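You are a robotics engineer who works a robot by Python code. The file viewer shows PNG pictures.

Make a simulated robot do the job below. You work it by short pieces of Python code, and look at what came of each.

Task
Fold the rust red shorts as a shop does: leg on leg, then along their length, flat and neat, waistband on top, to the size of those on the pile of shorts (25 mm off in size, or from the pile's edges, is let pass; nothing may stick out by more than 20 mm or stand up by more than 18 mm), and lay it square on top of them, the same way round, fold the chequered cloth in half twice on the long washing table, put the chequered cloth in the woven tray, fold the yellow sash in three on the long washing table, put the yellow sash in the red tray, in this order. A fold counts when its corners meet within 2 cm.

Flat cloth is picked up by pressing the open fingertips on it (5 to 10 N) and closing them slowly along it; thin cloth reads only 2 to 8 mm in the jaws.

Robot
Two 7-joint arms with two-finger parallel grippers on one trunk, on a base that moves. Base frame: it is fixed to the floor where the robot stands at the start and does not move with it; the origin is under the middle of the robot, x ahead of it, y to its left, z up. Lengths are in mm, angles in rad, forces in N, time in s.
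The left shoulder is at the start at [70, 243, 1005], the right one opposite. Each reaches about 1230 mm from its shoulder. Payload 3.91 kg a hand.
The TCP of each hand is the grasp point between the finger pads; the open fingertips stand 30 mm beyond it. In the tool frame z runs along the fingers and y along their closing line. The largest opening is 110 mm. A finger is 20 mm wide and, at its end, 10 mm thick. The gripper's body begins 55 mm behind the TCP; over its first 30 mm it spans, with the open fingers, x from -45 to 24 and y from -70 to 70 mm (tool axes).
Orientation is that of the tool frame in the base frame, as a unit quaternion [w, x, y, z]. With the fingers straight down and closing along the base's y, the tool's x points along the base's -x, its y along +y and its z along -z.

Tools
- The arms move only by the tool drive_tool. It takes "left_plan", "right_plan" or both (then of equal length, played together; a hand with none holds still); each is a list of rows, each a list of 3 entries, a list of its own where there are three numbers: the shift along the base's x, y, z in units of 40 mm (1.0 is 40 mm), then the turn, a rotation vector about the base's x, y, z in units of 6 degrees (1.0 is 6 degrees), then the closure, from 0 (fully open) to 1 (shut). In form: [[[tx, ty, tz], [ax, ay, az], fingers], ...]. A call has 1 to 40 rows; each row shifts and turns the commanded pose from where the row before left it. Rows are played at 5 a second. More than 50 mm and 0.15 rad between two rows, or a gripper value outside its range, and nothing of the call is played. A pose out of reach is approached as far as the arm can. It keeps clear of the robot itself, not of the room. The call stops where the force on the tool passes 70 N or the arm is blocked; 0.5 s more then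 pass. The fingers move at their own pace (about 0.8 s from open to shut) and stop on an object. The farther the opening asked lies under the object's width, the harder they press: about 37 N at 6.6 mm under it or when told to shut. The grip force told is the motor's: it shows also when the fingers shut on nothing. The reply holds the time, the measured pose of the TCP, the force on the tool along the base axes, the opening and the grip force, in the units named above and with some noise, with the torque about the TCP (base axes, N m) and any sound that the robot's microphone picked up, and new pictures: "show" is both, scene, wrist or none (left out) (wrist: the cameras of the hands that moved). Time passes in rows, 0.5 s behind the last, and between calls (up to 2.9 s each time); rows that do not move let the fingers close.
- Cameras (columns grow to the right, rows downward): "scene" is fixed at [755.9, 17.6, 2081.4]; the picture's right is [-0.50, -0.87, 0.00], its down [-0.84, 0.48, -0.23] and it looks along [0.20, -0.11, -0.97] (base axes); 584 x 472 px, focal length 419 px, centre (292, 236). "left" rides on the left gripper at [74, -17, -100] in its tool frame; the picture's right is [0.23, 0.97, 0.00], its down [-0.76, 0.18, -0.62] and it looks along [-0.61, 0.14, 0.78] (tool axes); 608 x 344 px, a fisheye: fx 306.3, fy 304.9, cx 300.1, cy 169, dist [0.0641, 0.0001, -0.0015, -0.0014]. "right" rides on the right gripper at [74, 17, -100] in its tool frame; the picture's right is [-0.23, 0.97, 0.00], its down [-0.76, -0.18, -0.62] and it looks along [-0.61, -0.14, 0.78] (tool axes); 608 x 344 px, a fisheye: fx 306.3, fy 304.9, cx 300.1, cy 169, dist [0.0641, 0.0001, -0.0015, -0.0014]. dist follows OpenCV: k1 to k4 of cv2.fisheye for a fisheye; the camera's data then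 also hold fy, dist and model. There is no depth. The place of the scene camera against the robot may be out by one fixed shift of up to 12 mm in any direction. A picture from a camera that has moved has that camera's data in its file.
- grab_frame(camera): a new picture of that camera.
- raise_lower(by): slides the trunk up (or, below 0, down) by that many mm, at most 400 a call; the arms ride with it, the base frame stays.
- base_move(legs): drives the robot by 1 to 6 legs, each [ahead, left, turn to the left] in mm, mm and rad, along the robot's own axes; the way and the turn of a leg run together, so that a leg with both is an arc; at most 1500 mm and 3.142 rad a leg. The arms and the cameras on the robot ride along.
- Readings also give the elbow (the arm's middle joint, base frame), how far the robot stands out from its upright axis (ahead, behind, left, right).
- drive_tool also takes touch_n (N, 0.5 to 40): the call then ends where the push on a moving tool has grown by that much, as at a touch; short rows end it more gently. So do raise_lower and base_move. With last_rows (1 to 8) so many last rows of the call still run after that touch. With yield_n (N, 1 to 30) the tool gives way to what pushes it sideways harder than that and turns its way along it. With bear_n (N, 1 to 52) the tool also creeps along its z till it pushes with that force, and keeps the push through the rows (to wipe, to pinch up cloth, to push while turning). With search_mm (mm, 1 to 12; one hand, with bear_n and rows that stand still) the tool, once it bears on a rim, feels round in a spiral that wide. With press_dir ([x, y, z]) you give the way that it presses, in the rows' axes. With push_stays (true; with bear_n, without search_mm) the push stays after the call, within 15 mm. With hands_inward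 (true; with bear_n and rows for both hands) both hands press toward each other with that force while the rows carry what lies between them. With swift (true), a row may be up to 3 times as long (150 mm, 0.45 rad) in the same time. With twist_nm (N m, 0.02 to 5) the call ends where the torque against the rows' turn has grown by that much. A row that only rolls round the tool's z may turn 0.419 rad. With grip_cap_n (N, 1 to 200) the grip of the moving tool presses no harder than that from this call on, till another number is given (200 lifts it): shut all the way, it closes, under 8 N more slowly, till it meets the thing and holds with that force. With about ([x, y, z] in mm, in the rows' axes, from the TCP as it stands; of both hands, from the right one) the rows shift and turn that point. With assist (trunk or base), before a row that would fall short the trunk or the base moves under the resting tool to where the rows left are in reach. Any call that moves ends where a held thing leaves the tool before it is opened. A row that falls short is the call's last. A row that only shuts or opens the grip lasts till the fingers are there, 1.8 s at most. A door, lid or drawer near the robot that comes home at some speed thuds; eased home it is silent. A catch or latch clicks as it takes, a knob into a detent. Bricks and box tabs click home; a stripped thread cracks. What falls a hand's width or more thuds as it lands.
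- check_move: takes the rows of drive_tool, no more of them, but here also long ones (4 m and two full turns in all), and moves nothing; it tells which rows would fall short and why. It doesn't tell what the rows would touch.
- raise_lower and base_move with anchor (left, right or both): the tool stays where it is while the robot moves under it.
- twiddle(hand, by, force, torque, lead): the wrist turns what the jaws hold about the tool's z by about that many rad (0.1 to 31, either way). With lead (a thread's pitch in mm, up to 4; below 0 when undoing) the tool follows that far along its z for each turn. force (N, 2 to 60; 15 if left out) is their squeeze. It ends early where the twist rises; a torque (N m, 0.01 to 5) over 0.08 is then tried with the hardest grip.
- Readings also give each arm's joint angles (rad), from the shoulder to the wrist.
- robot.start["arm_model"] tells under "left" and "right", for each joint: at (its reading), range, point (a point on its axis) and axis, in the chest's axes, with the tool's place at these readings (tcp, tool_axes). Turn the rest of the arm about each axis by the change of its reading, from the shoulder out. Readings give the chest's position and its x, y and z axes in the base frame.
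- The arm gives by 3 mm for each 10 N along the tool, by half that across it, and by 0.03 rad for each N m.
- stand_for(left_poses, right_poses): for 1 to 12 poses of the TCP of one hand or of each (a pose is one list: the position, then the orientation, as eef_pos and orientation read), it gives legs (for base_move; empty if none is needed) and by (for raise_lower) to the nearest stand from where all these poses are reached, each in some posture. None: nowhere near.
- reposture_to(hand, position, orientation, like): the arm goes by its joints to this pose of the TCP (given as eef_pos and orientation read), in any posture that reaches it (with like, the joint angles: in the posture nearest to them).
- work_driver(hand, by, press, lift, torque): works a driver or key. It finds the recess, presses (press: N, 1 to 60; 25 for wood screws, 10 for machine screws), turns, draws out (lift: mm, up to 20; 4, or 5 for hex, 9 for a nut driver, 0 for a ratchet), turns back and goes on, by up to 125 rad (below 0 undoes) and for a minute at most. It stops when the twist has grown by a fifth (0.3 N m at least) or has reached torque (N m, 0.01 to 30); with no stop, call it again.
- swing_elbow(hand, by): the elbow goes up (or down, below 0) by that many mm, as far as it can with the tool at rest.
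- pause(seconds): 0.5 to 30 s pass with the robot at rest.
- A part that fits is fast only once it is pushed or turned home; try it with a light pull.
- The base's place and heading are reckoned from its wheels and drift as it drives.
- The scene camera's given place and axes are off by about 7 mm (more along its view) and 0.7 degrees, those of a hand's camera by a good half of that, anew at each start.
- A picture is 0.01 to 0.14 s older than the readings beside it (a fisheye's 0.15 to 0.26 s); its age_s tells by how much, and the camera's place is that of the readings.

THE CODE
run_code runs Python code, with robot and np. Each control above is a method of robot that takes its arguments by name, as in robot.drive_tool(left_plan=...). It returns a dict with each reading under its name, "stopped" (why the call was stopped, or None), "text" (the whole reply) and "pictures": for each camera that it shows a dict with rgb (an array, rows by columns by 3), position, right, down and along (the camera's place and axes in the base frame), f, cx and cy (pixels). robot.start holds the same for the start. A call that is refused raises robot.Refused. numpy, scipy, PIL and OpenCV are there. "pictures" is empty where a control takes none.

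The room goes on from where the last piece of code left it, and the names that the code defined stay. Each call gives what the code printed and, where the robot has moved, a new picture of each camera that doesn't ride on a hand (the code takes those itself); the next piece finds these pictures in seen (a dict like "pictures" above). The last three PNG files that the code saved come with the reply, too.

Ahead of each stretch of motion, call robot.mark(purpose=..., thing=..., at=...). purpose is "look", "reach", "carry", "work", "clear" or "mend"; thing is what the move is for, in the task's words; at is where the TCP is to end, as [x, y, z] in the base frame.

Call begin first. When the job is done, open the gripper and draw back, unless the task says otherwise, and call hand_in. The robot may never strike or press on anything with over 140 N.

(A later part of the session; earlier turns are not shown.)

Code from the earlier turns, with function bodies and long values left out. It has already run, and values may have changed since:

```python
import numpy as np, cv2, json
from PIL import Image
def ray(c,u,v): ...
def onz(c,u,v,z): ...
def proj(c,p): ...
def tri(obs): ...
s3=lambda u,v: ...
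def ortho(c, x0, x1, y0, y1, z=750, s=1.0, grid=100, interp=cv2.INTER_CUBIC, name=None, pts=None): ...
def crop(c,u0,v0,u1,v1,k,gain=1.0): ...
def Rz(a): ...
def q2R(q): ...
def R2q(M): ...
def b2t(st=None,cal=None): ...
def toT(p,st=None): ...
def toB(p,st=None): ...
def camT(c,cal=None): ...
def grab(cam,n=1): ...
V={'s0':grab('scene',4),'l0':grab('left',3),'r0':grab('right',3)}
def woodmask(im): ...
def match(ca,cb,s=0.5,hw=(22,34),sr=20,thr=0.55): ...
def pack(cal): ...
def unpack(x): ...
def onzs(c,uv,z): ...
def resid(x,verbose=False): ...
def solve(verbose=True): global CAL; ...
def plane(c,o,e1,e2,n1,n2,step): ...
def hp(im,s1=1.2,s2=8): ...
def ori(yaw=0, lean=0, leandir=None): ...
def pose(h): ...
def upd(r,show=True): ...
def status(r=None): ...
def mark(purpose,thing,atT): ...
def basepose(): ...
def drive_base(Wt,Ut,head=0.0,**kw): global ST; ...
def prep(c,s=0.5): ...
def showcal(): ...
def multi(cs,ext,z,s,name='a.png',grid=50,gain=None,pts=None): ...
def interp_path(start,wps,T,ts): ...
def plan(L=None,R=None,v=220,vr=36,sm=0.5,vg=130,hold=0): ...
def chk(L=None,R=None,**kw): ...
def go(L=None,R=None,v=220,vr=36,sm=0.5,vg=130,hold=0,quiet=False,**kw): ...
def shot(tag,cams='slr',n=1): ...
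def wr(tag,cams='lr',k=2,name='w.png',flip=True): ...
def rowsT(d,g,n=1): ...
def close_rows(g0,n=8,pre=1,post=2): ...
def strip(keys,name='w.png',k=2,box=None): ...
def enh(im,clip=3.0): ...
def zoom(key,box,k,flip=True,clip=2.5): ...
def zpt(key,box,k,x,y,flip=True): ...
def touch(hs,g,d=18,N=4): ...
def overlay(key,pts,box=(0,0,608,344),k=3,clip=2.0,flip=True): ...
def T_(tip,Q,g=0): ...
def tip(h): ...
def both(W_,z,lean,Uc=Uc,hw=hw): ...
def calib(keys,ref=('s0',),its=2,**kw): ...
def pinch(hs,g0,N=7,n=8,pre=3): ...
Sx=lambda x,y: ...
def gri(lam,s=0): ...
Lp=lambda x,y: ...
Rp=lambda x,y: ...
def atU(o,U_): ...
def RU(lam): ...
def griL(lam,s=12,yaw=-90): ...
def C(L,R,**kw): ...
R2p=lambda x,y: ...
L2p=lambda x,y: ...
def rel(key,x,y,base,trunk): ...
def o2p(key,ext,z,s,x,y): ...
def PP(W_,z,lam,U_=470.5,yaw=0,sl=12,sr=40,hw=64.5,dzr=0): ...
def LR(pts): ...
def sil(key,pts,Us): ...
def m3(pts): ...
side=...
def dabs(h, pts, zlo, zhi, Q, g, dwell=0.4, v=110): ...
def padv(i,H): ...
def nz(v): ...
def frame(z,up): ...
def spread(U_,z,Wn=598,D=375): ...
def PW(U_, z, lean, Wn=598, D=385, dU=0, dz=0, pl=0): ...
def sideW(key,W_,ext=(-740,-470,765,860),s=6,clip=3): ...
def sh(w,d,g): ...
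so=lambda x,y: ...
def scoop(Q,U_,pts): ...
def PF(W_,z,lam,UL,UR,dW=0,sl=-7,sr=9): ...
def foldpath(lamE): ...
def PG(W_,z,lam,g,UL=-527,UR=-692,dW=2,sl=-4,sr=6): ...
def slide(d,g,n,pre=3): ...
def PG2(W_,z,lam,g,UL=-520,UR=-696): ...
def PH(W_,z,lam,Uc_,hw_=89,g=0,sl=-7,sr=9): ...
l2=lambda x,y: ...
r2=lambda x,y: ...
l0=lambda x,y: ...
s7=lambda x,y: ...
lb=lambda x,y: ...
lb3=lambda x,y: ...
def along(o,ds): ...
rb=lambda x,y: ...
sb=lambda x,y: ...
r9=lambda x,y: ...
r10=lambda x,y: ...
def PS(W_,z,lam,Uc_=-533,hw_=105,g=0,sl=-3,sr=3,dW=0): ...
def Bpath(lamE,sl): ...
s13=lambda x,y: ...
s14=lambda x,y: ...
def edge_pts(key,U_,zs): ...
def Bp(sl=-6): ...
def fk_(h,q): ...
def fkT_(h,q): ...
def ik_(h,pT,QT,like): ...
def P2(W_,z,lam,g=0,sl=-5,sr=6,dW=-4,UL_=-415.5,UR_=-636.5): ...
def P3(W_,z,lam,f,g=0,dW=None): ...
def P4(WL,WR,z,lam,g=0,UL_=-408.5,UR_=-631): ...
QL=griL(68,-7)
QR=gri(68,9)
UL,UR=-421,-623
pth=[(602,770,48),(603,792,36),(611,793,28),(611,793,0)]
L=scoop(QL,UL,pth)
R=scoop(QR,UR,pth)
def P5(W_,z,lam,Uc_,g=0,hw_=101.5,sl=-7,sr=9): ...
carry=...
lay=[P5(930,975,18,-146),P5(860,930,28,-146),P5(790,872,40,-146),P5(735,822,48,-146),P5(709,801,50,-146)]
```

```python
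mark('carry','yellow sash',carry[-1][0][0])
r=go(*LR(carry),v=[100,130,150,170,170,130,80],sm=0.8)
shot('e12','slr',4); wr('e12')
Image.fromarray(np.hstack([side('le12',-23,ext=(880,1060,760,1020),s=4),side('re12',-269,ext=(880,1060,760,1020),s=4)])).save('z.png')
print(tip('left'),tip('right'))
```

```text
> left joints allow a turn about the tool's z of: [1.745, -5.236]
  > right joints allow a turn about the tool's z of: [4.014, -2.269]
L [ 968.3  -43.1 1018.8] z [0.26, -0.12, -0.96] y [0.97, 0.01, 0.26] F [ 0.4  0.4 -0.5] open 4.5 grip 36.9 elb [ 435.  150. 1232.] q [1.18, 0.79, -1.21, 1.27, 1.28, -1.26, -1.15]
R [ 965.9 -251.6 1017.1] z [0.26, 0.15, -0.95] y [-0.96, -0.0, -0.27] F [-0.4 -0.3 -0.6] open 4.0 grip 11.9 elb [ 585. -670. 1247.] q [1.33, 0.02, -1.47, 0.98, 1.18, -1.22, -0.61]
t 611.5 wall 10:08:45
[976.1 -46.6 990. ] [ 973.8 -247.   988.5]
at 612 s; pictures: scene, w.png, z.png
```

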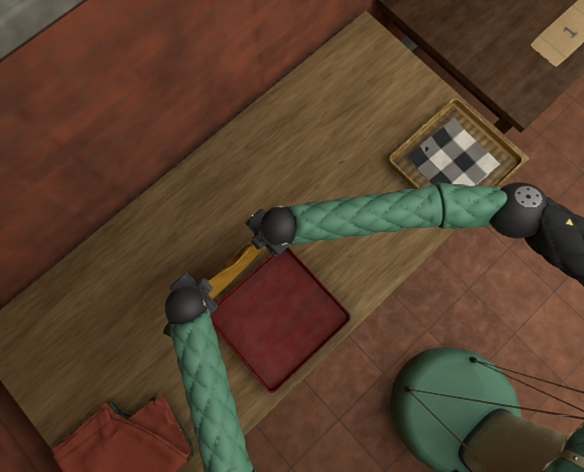

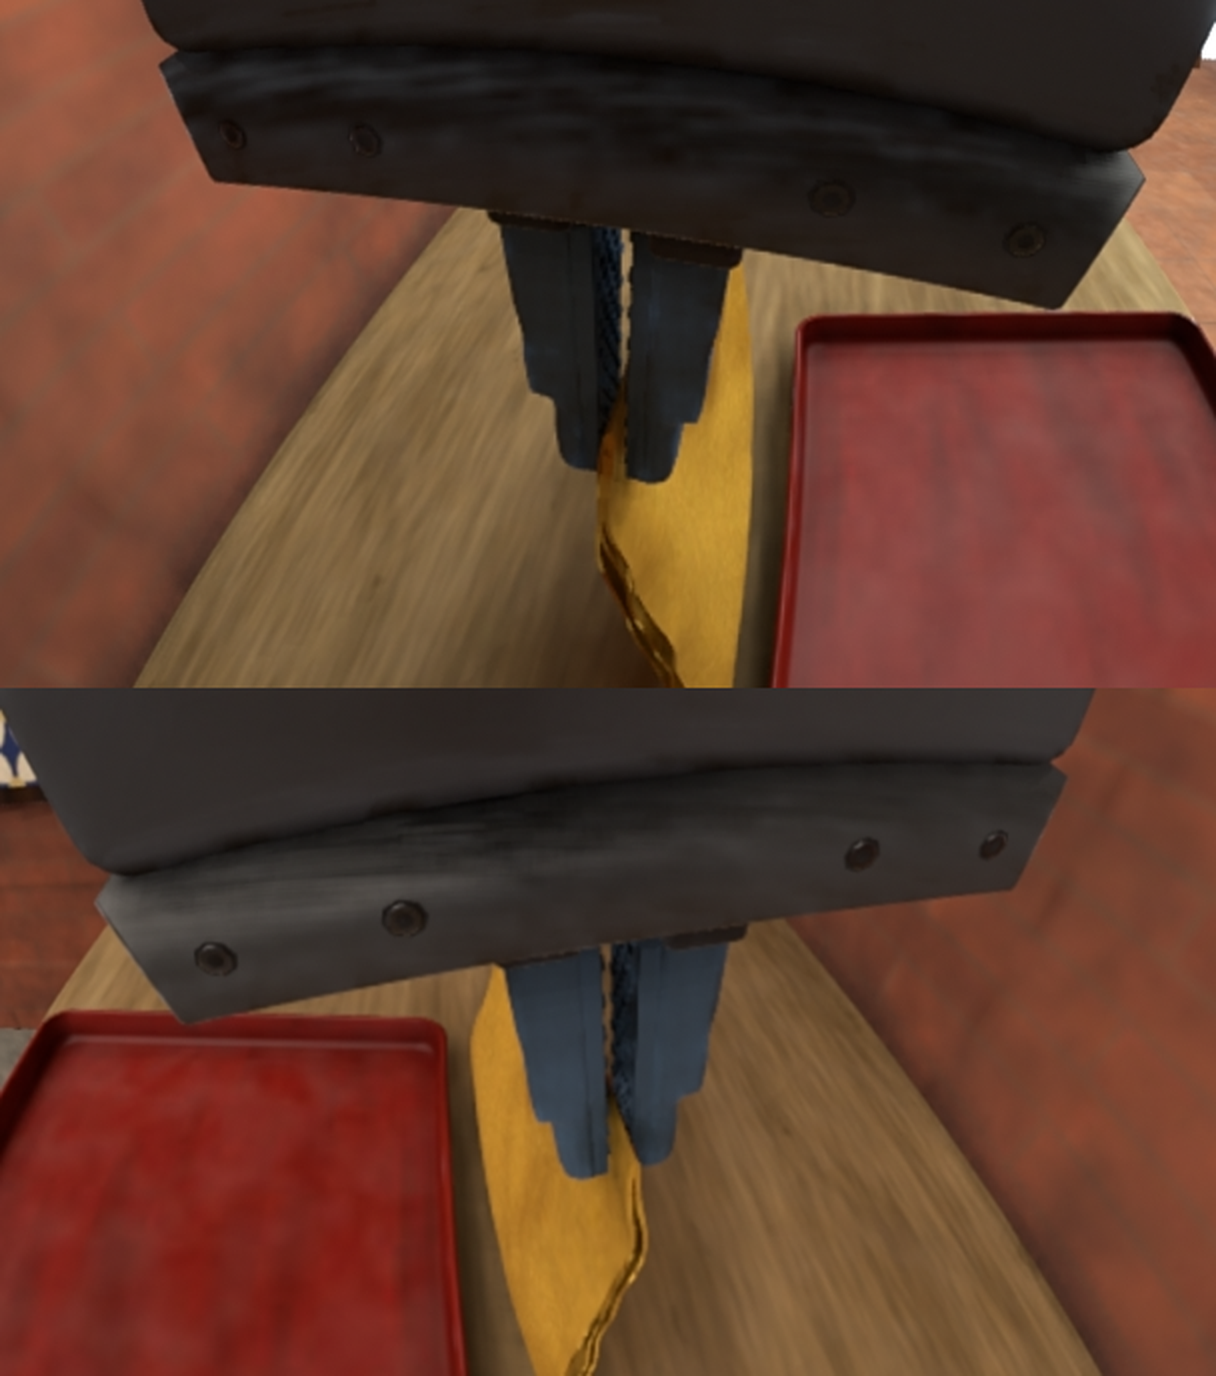

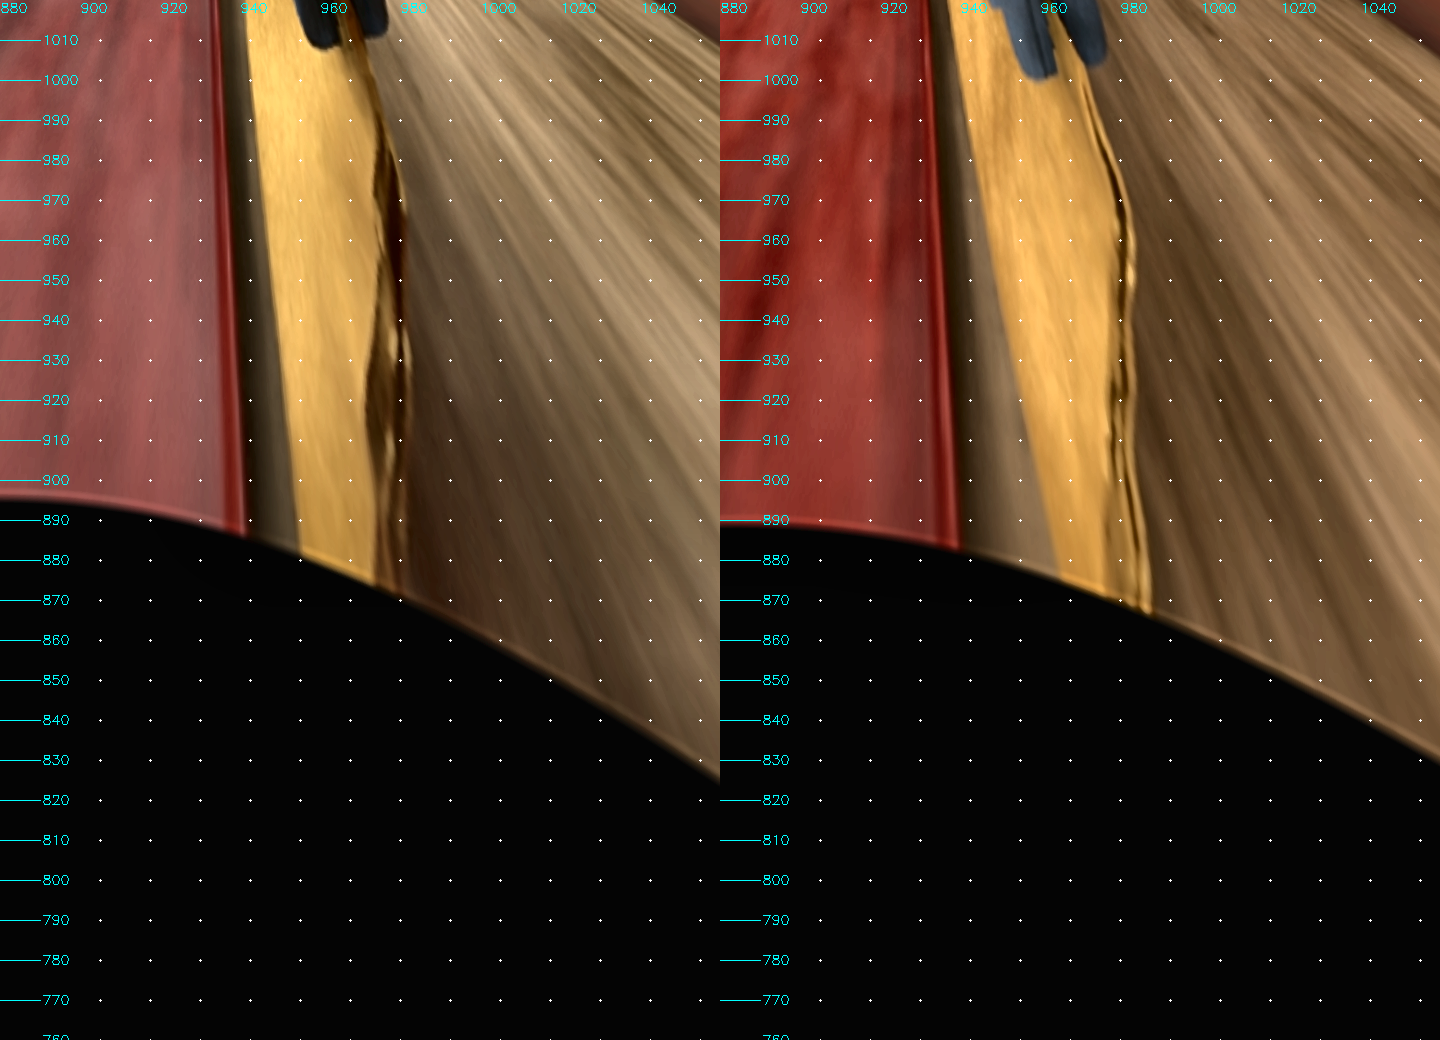

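```python
lay=[P5(958,977,16,-146),P5(915,964,20,-146),P5(860,928,28,-146),P5(790,872,40,-146),P5(735,824,48,-146),P5(718,809,50,-146)]
print(C(*LR(lay)))
mark('carry','yellow sash',lay[-1][0][0])
r=go(*LR(lay),v=[70,100,110,110,100,70],sm=0.5)
shot('e13','slr',6); wr('e13')
multi([V['se13'],V['le13'],V['re13']],(620,970,-330,40),790,1.6,name='b.png',grid=20)
Image.fromarray(np.vstack([side('le13',-23,ext=(680,960,760,860),s=5),side('re13',-269,ext=(680,960,760,860),s=5)])).save('z.png')
print(tip('left'),tip('right'))
```

```text
every row is in reach 
True
  > left joints allow a turn about the tool's z of: [3.665, -5.061]
  > right joints allow a turn about the tool's z of: [3.316, -4.014]
L [694.  -39.  828.8] z [0.76, -0.13, -0.63] y [0.64, -0.0, 0.77] F [ 0.3 -0.1  0. ] open 4.5 grip 37.3 elb [ 184.  271. 1156.] q [0.45, 1.15, -1.07, 1.9, 0.1, -0.59, -0.28]
R [ 695.6 -251.5  828.6] z [0.75, 0.16, -0.64] y [-0.65, -0.0, -0.76] F [ 0.5 -0.4 -0.3] open 3.9 grip 11.4 elb [ 522. -764. 1109.] q [1.06, 0.19, -1.82, 1.65, 0.1, -1.26, 0.23]
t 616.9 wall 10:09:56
[716.8 -43.  809.8] [ 718.2 -246.7  809.4]
at 617 s; pictures: scene, w.png, b.png, z.png
```

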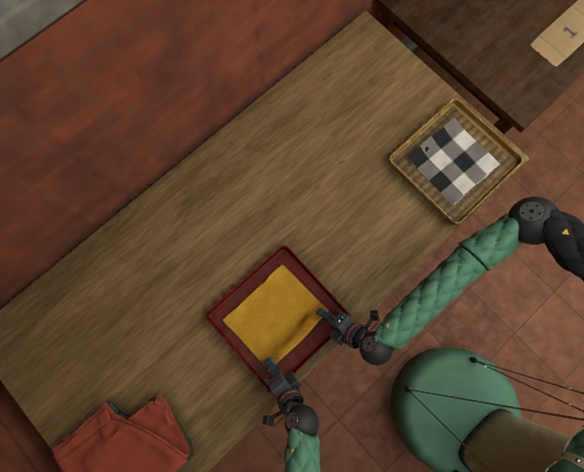

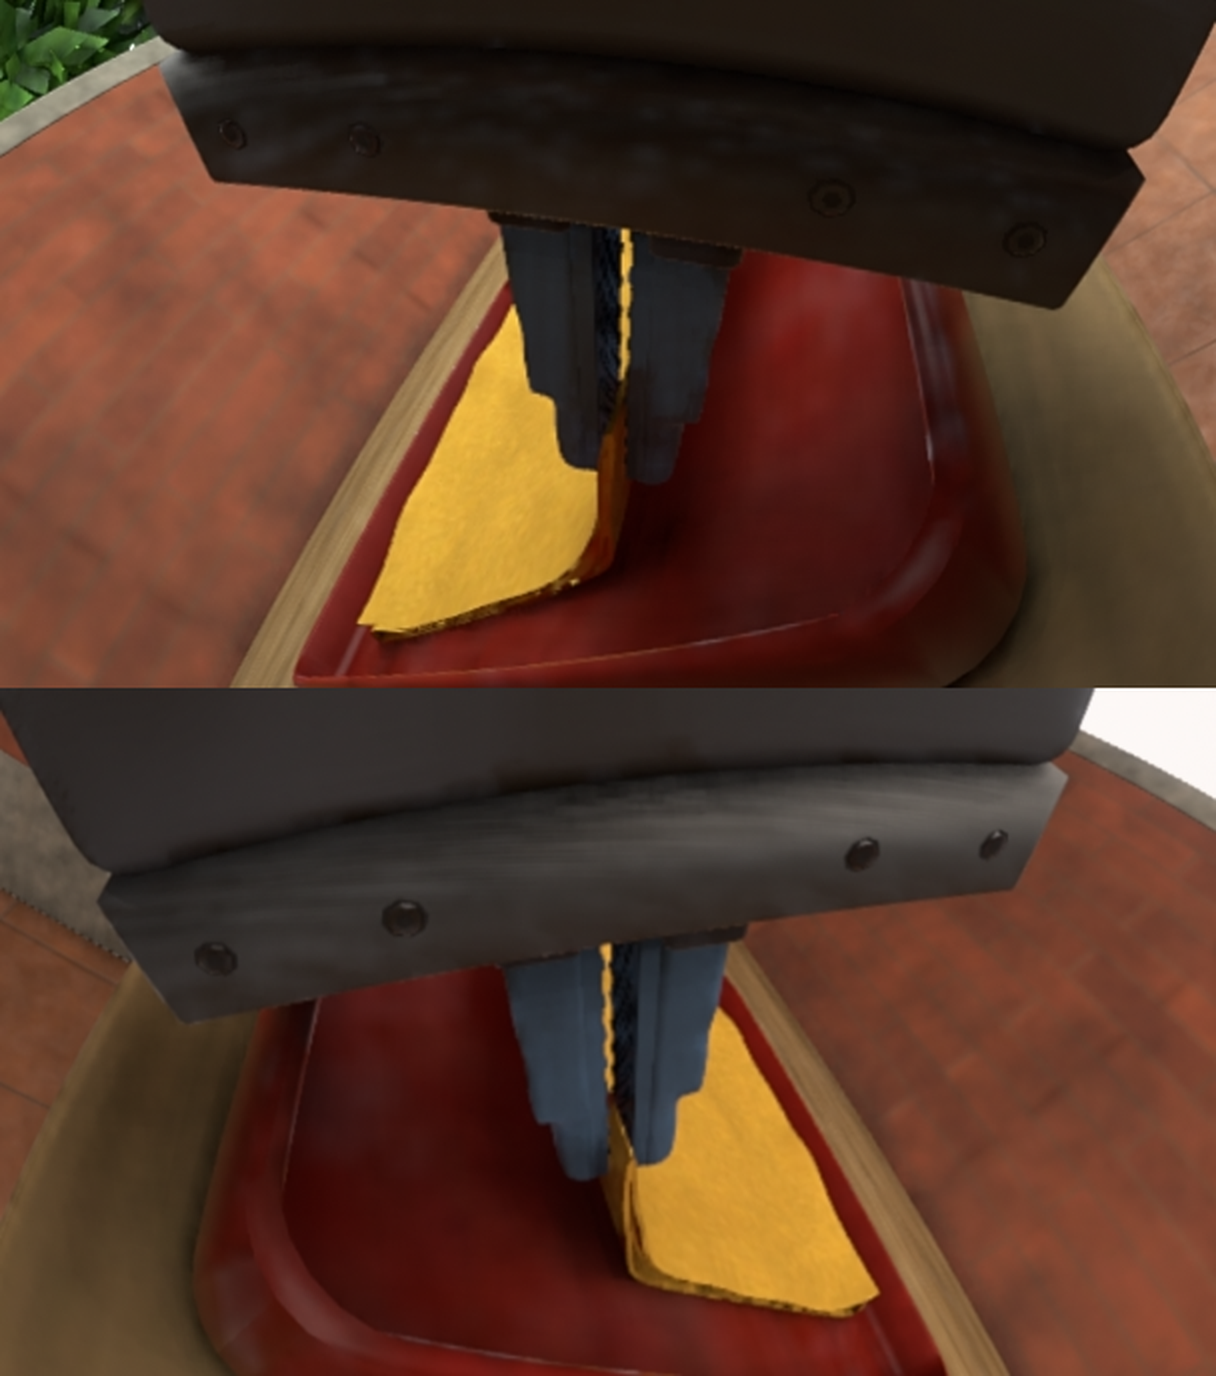

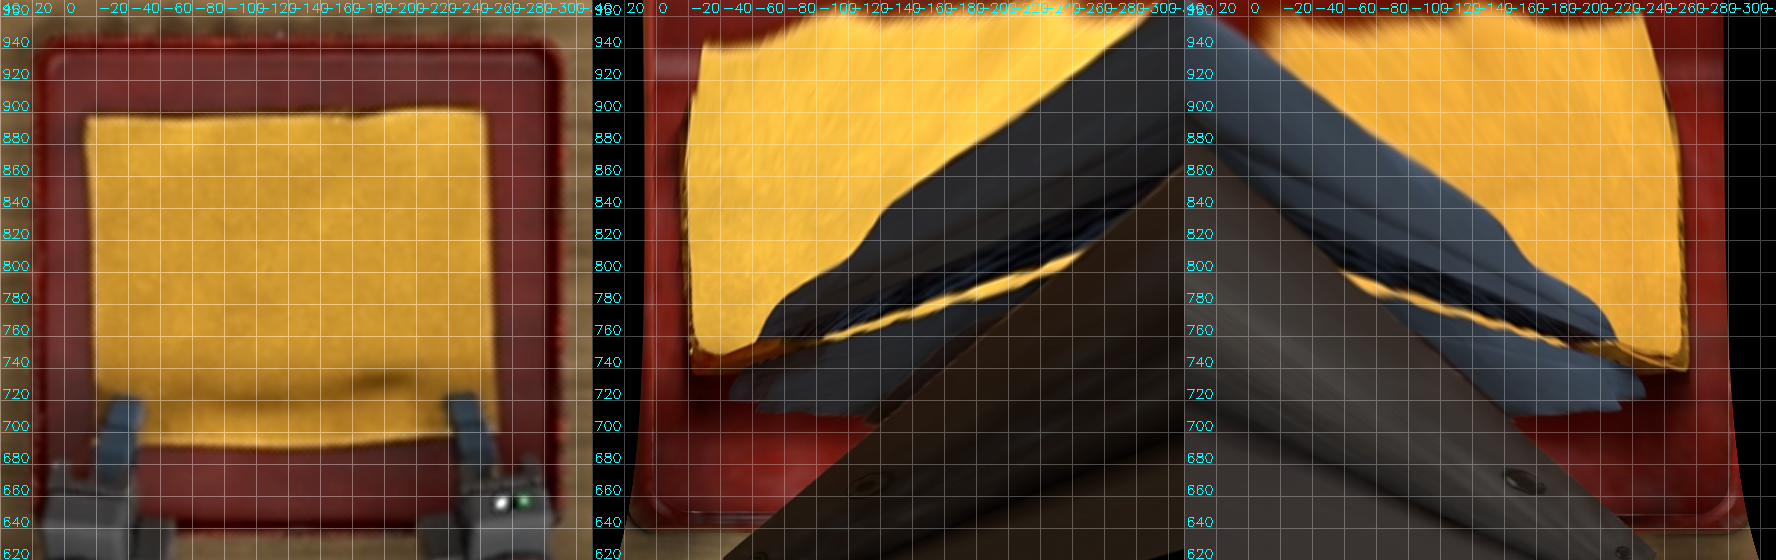

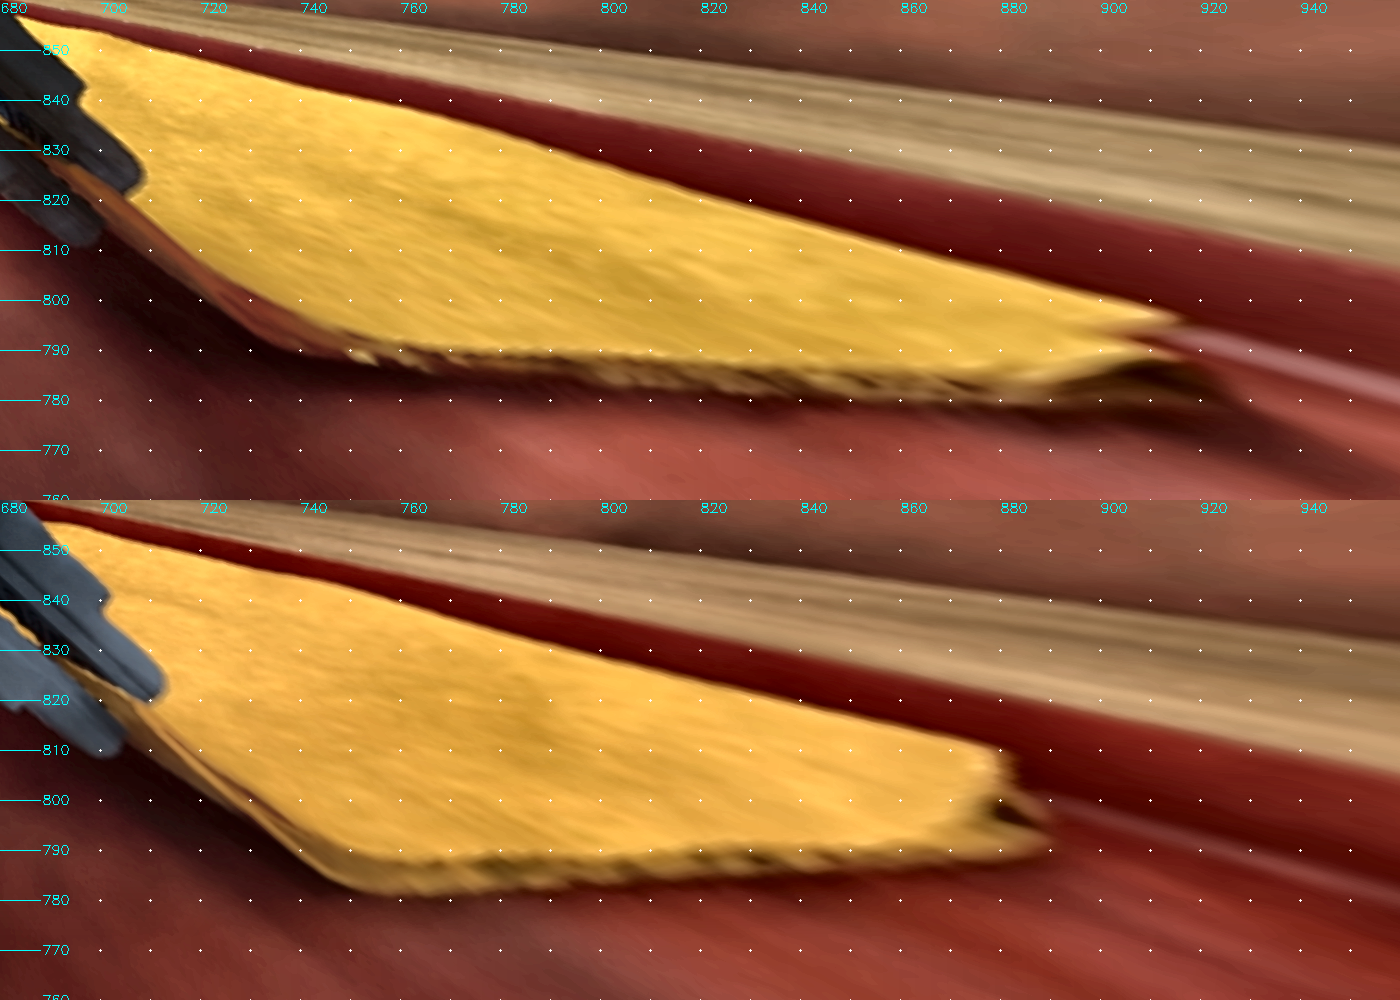

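```python
a,b=P5(711,801,50,-146)
mark('carry','yellow sash',a[0])
r=go([a],[b],v=45,sm=0.3,quiet=True)
L=[sh(a,[3,0,4],17),sh(a,[-24,3,14],20),sh(a,[-38,5,42],22)]
R=[sh(b,[3,0,4],17),sh(b,[-24,-3,14],20),sh(b,[-38,-5,42],22)]
print(C(L,R))
mark('clear','yellow sash',L[-1][0])
r=go(L,R,v=[30,55,90],vg=35,sm=0.4)
shot('e14','slr',6); wr('e14')
multi([V['se14'],V['le14'],V['re14']],(620,970,-330,40),790,1.6,name='b.png',grid=20)
Image.fromarray(np.vstack([side('le14',-19,ext=(660,940,760,860),s=5),side('re14',-266,ext=(660,940,760,860),s=5)])).save('z.png')
```

```text
every row is in reach 
True
  > left joints allow a turn about the tool's z of: [3.491, -5.061]
  > right joints allow a turn about the tool's z of: [3.491, -4.014]
L [649.3 -35.2 860.9] z [0.76, -0.12, -0.64] y [0.64, 0.0, 0.76] F [-0.5 -0.2  0.2] open 21.2 grip 0.1 elb [ 155.  288. 1190.] q [0.4, 1.23, -1.04, 2.02, 0.08, -0.64, -0.23]
R [ 649.7 -258.7  860.4] z [0.75, 0.15, -0.64] y [-0.65, 0.0, -0.76] F [-0.2 -0.6  1. ] open 22.3 grip 0.0 elb [ 522. -777. 1110.] q [1.07, 0.22, -1.81, 1.78, 0.1, -1.37, 0.24]
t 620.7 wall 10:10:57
at 621 s; pictures: scene, w.png, b.png, z.png
```

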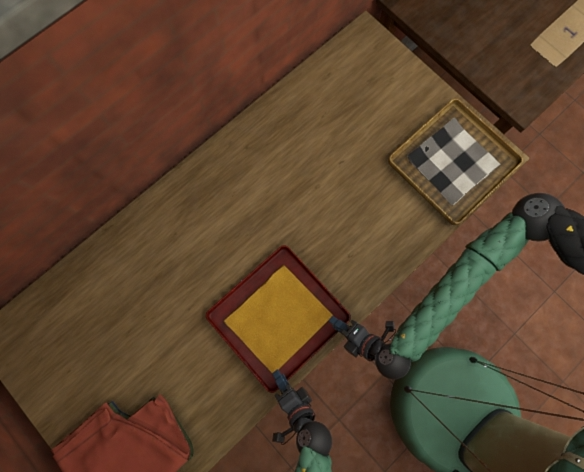

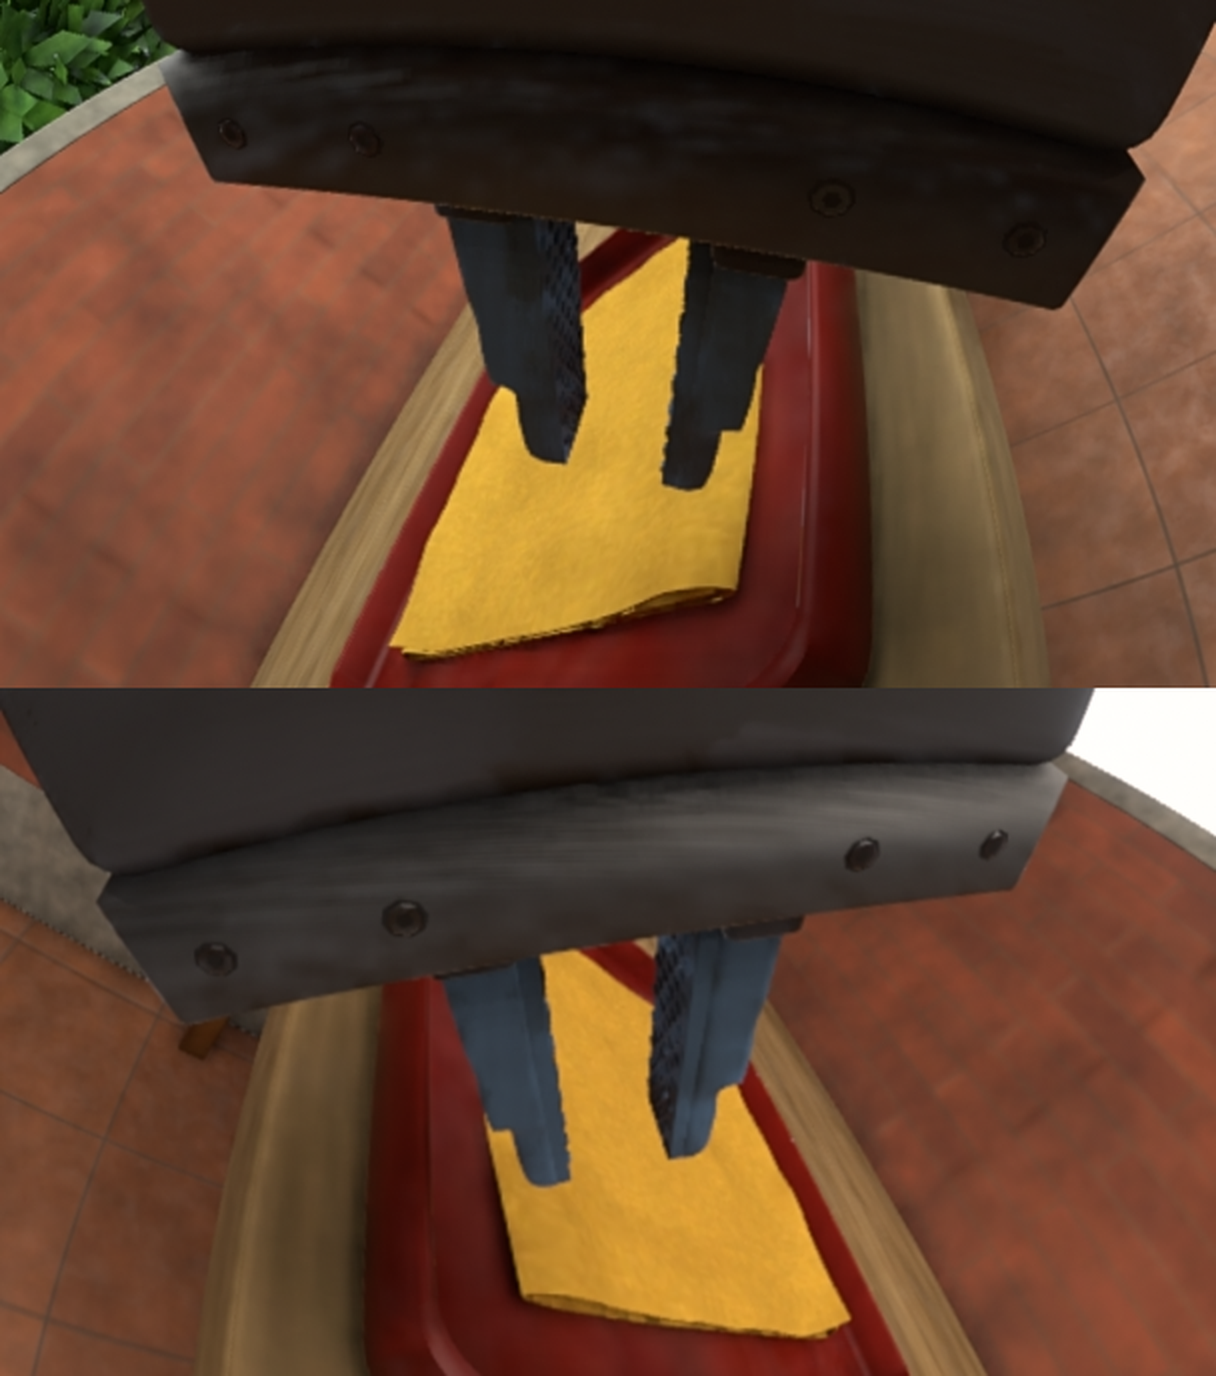

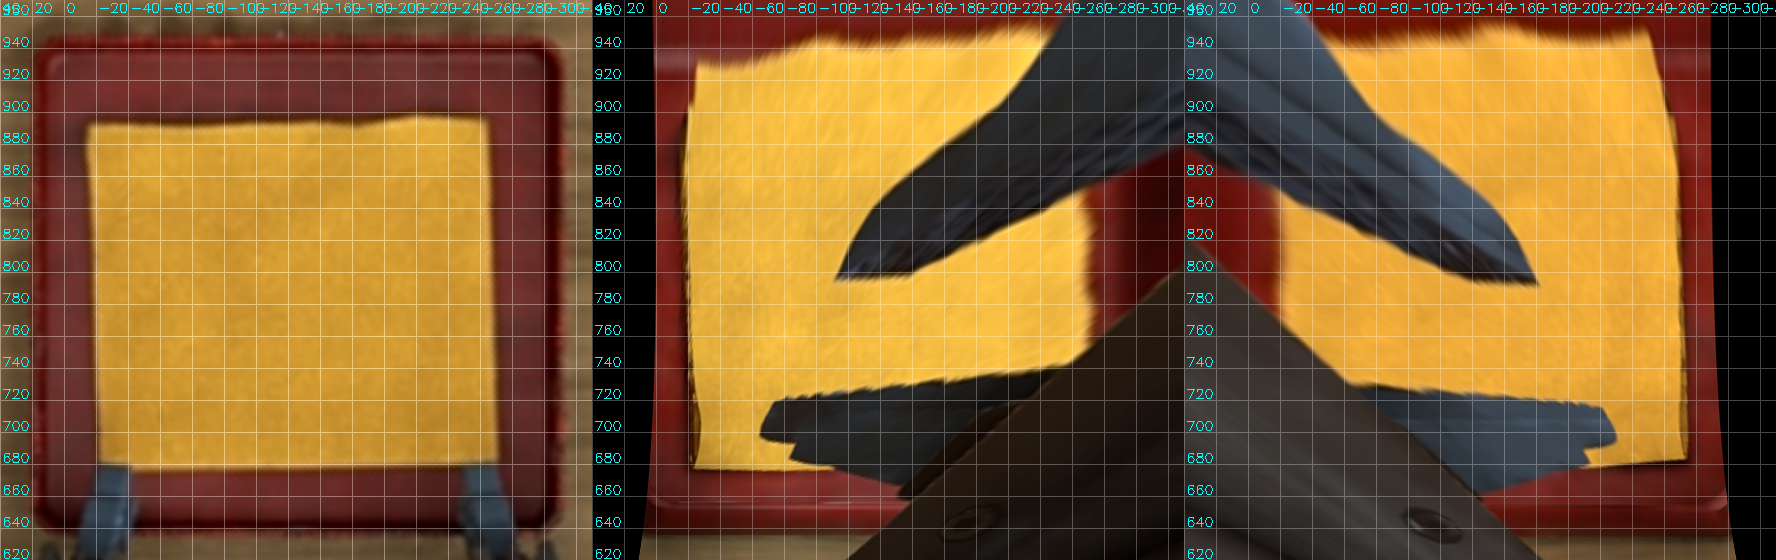

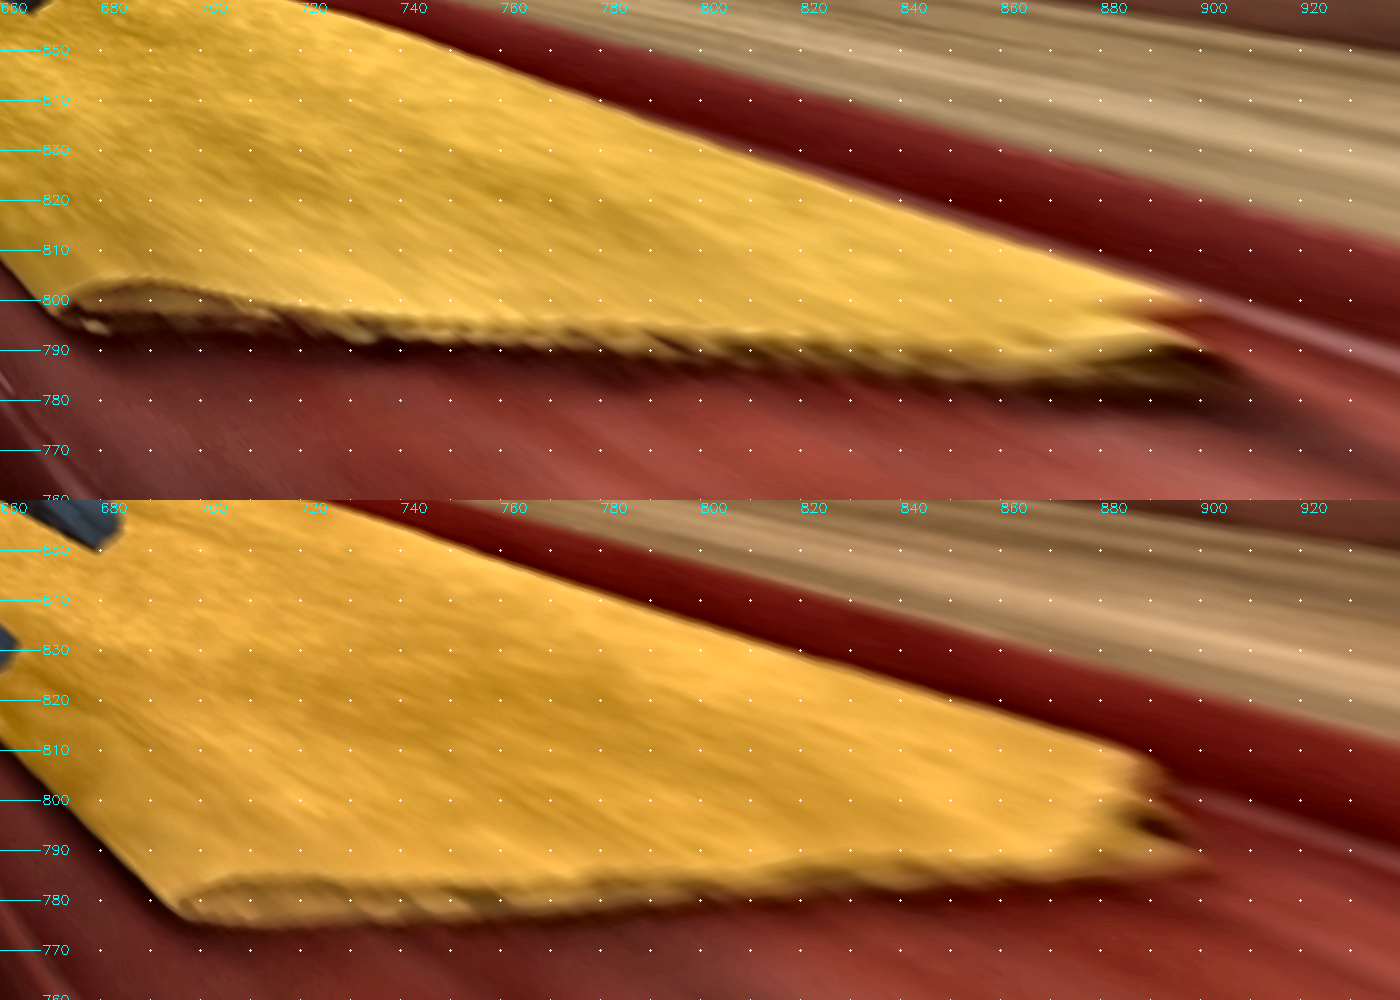

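```python
L=[T_([800,-32,850],griL(22,-4),8),T_([882,-28,822],griL(6,-2),6),T_([882,-28,793],griL(5,-2),6)]
R=[T_([803,-254,850],gri(25,6),8),T_([887,-252,822],gri(11,3),6),T_([887,-252,793],gri(10,3),6)]
print(C(L,R))
mark('work','yellow sash',L[-1][0])
r=go(L,R,v=[150,130,50],quiet=True)
r=robot.drive_tool(left_plan=rowsT([0,0,0],6,6),right_plan=rowsT([0,0,0],6,6),bear_n=9); upd(r)
print(tip('left'),tip('right'))
L=[T_([881,-28,818],griL(5,-2),8),T_([820,-25,860],griL(25,-6),25)]
R=[T_([885,-252,818],gri(10,3),8),T_([822,-260,860],gri(27,7),25)]
mark('clear','yellow sash',L[-1][0])
r=go(L,R,v=[70,130])
shot('e15','slr',8); wr('e15')
multi([V['se15'],V['le15'],V['re15']],(620,970,-330,40),792,1.6,name='b.png',grid=20)
Image.fromarray(np.vstack([side('le15',-16,ext=(760,940,760,830),s=8),side('re15',-264,ext=(760,940,760,830),s=8)])).save('z.png')
```

```text
every row is in reach 
True
  > left joints allow a turn about the tool's z of: [1.745, -5.236]
  > right joints allow a turn about the tool's z of: [3.84, -2.443]
L [880.7 -27.8 819.3] z [0.08, -0.04, -1.0] y [1.0, -0.01, 0.08] F [-1.   1.6 11.4] open 6.2 grip 0.0 elb [ 401.  143. 1158.] q [0.98, 0.78, -1.26, 1.23, 1.21, -1.22, -1.14]
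R [ 884.  -252.1  820.3] z [0.17, 0.05, -0.98] y [-0.99, -0.0, -0.17] F [-0.5 -1.   9.8] open 5.8 grip 0.0 elb [ 549. -645. 1150.] q [1.14, -0.02, -1.57, 0.92, 1.09, -1.18, -0.55]
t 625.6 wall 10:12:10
[883.2 -29.  789.4] [ 889.  -250.6  790.8]
  > left joints allow a turn about the tool's z of: [2.269, -5.236]
  > right joints allow a turn about the tool's z of: [3.84, -3.316]
L [805.9 -23.1 879.2] z [0.42, -0.11, -0.9] y [0.91, 0.0, 0.42] F [-0.2  1.1 -0.4] open 25.2 grip 0.0 elb [ 296.  239. 1188.] q [0.85, 1.04, -1.19, 1.66, 1.0, -0.92, -0.92]
R [ 808.  -263.8  882.3] z [0.45, 0.13, -0.88] y [-0.89, 0.0, -0.46] F [ 0.7 -0.1  0.3] open 24.7 grip 0.1 elb [ 551. -757. 1160.] q [1.17, 0.18, -1.64, 1.44, 0.73, -1.16, -0.15]
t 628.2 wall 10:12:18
at 628 s; pictures: scene, w.png, b.png, z.png
```

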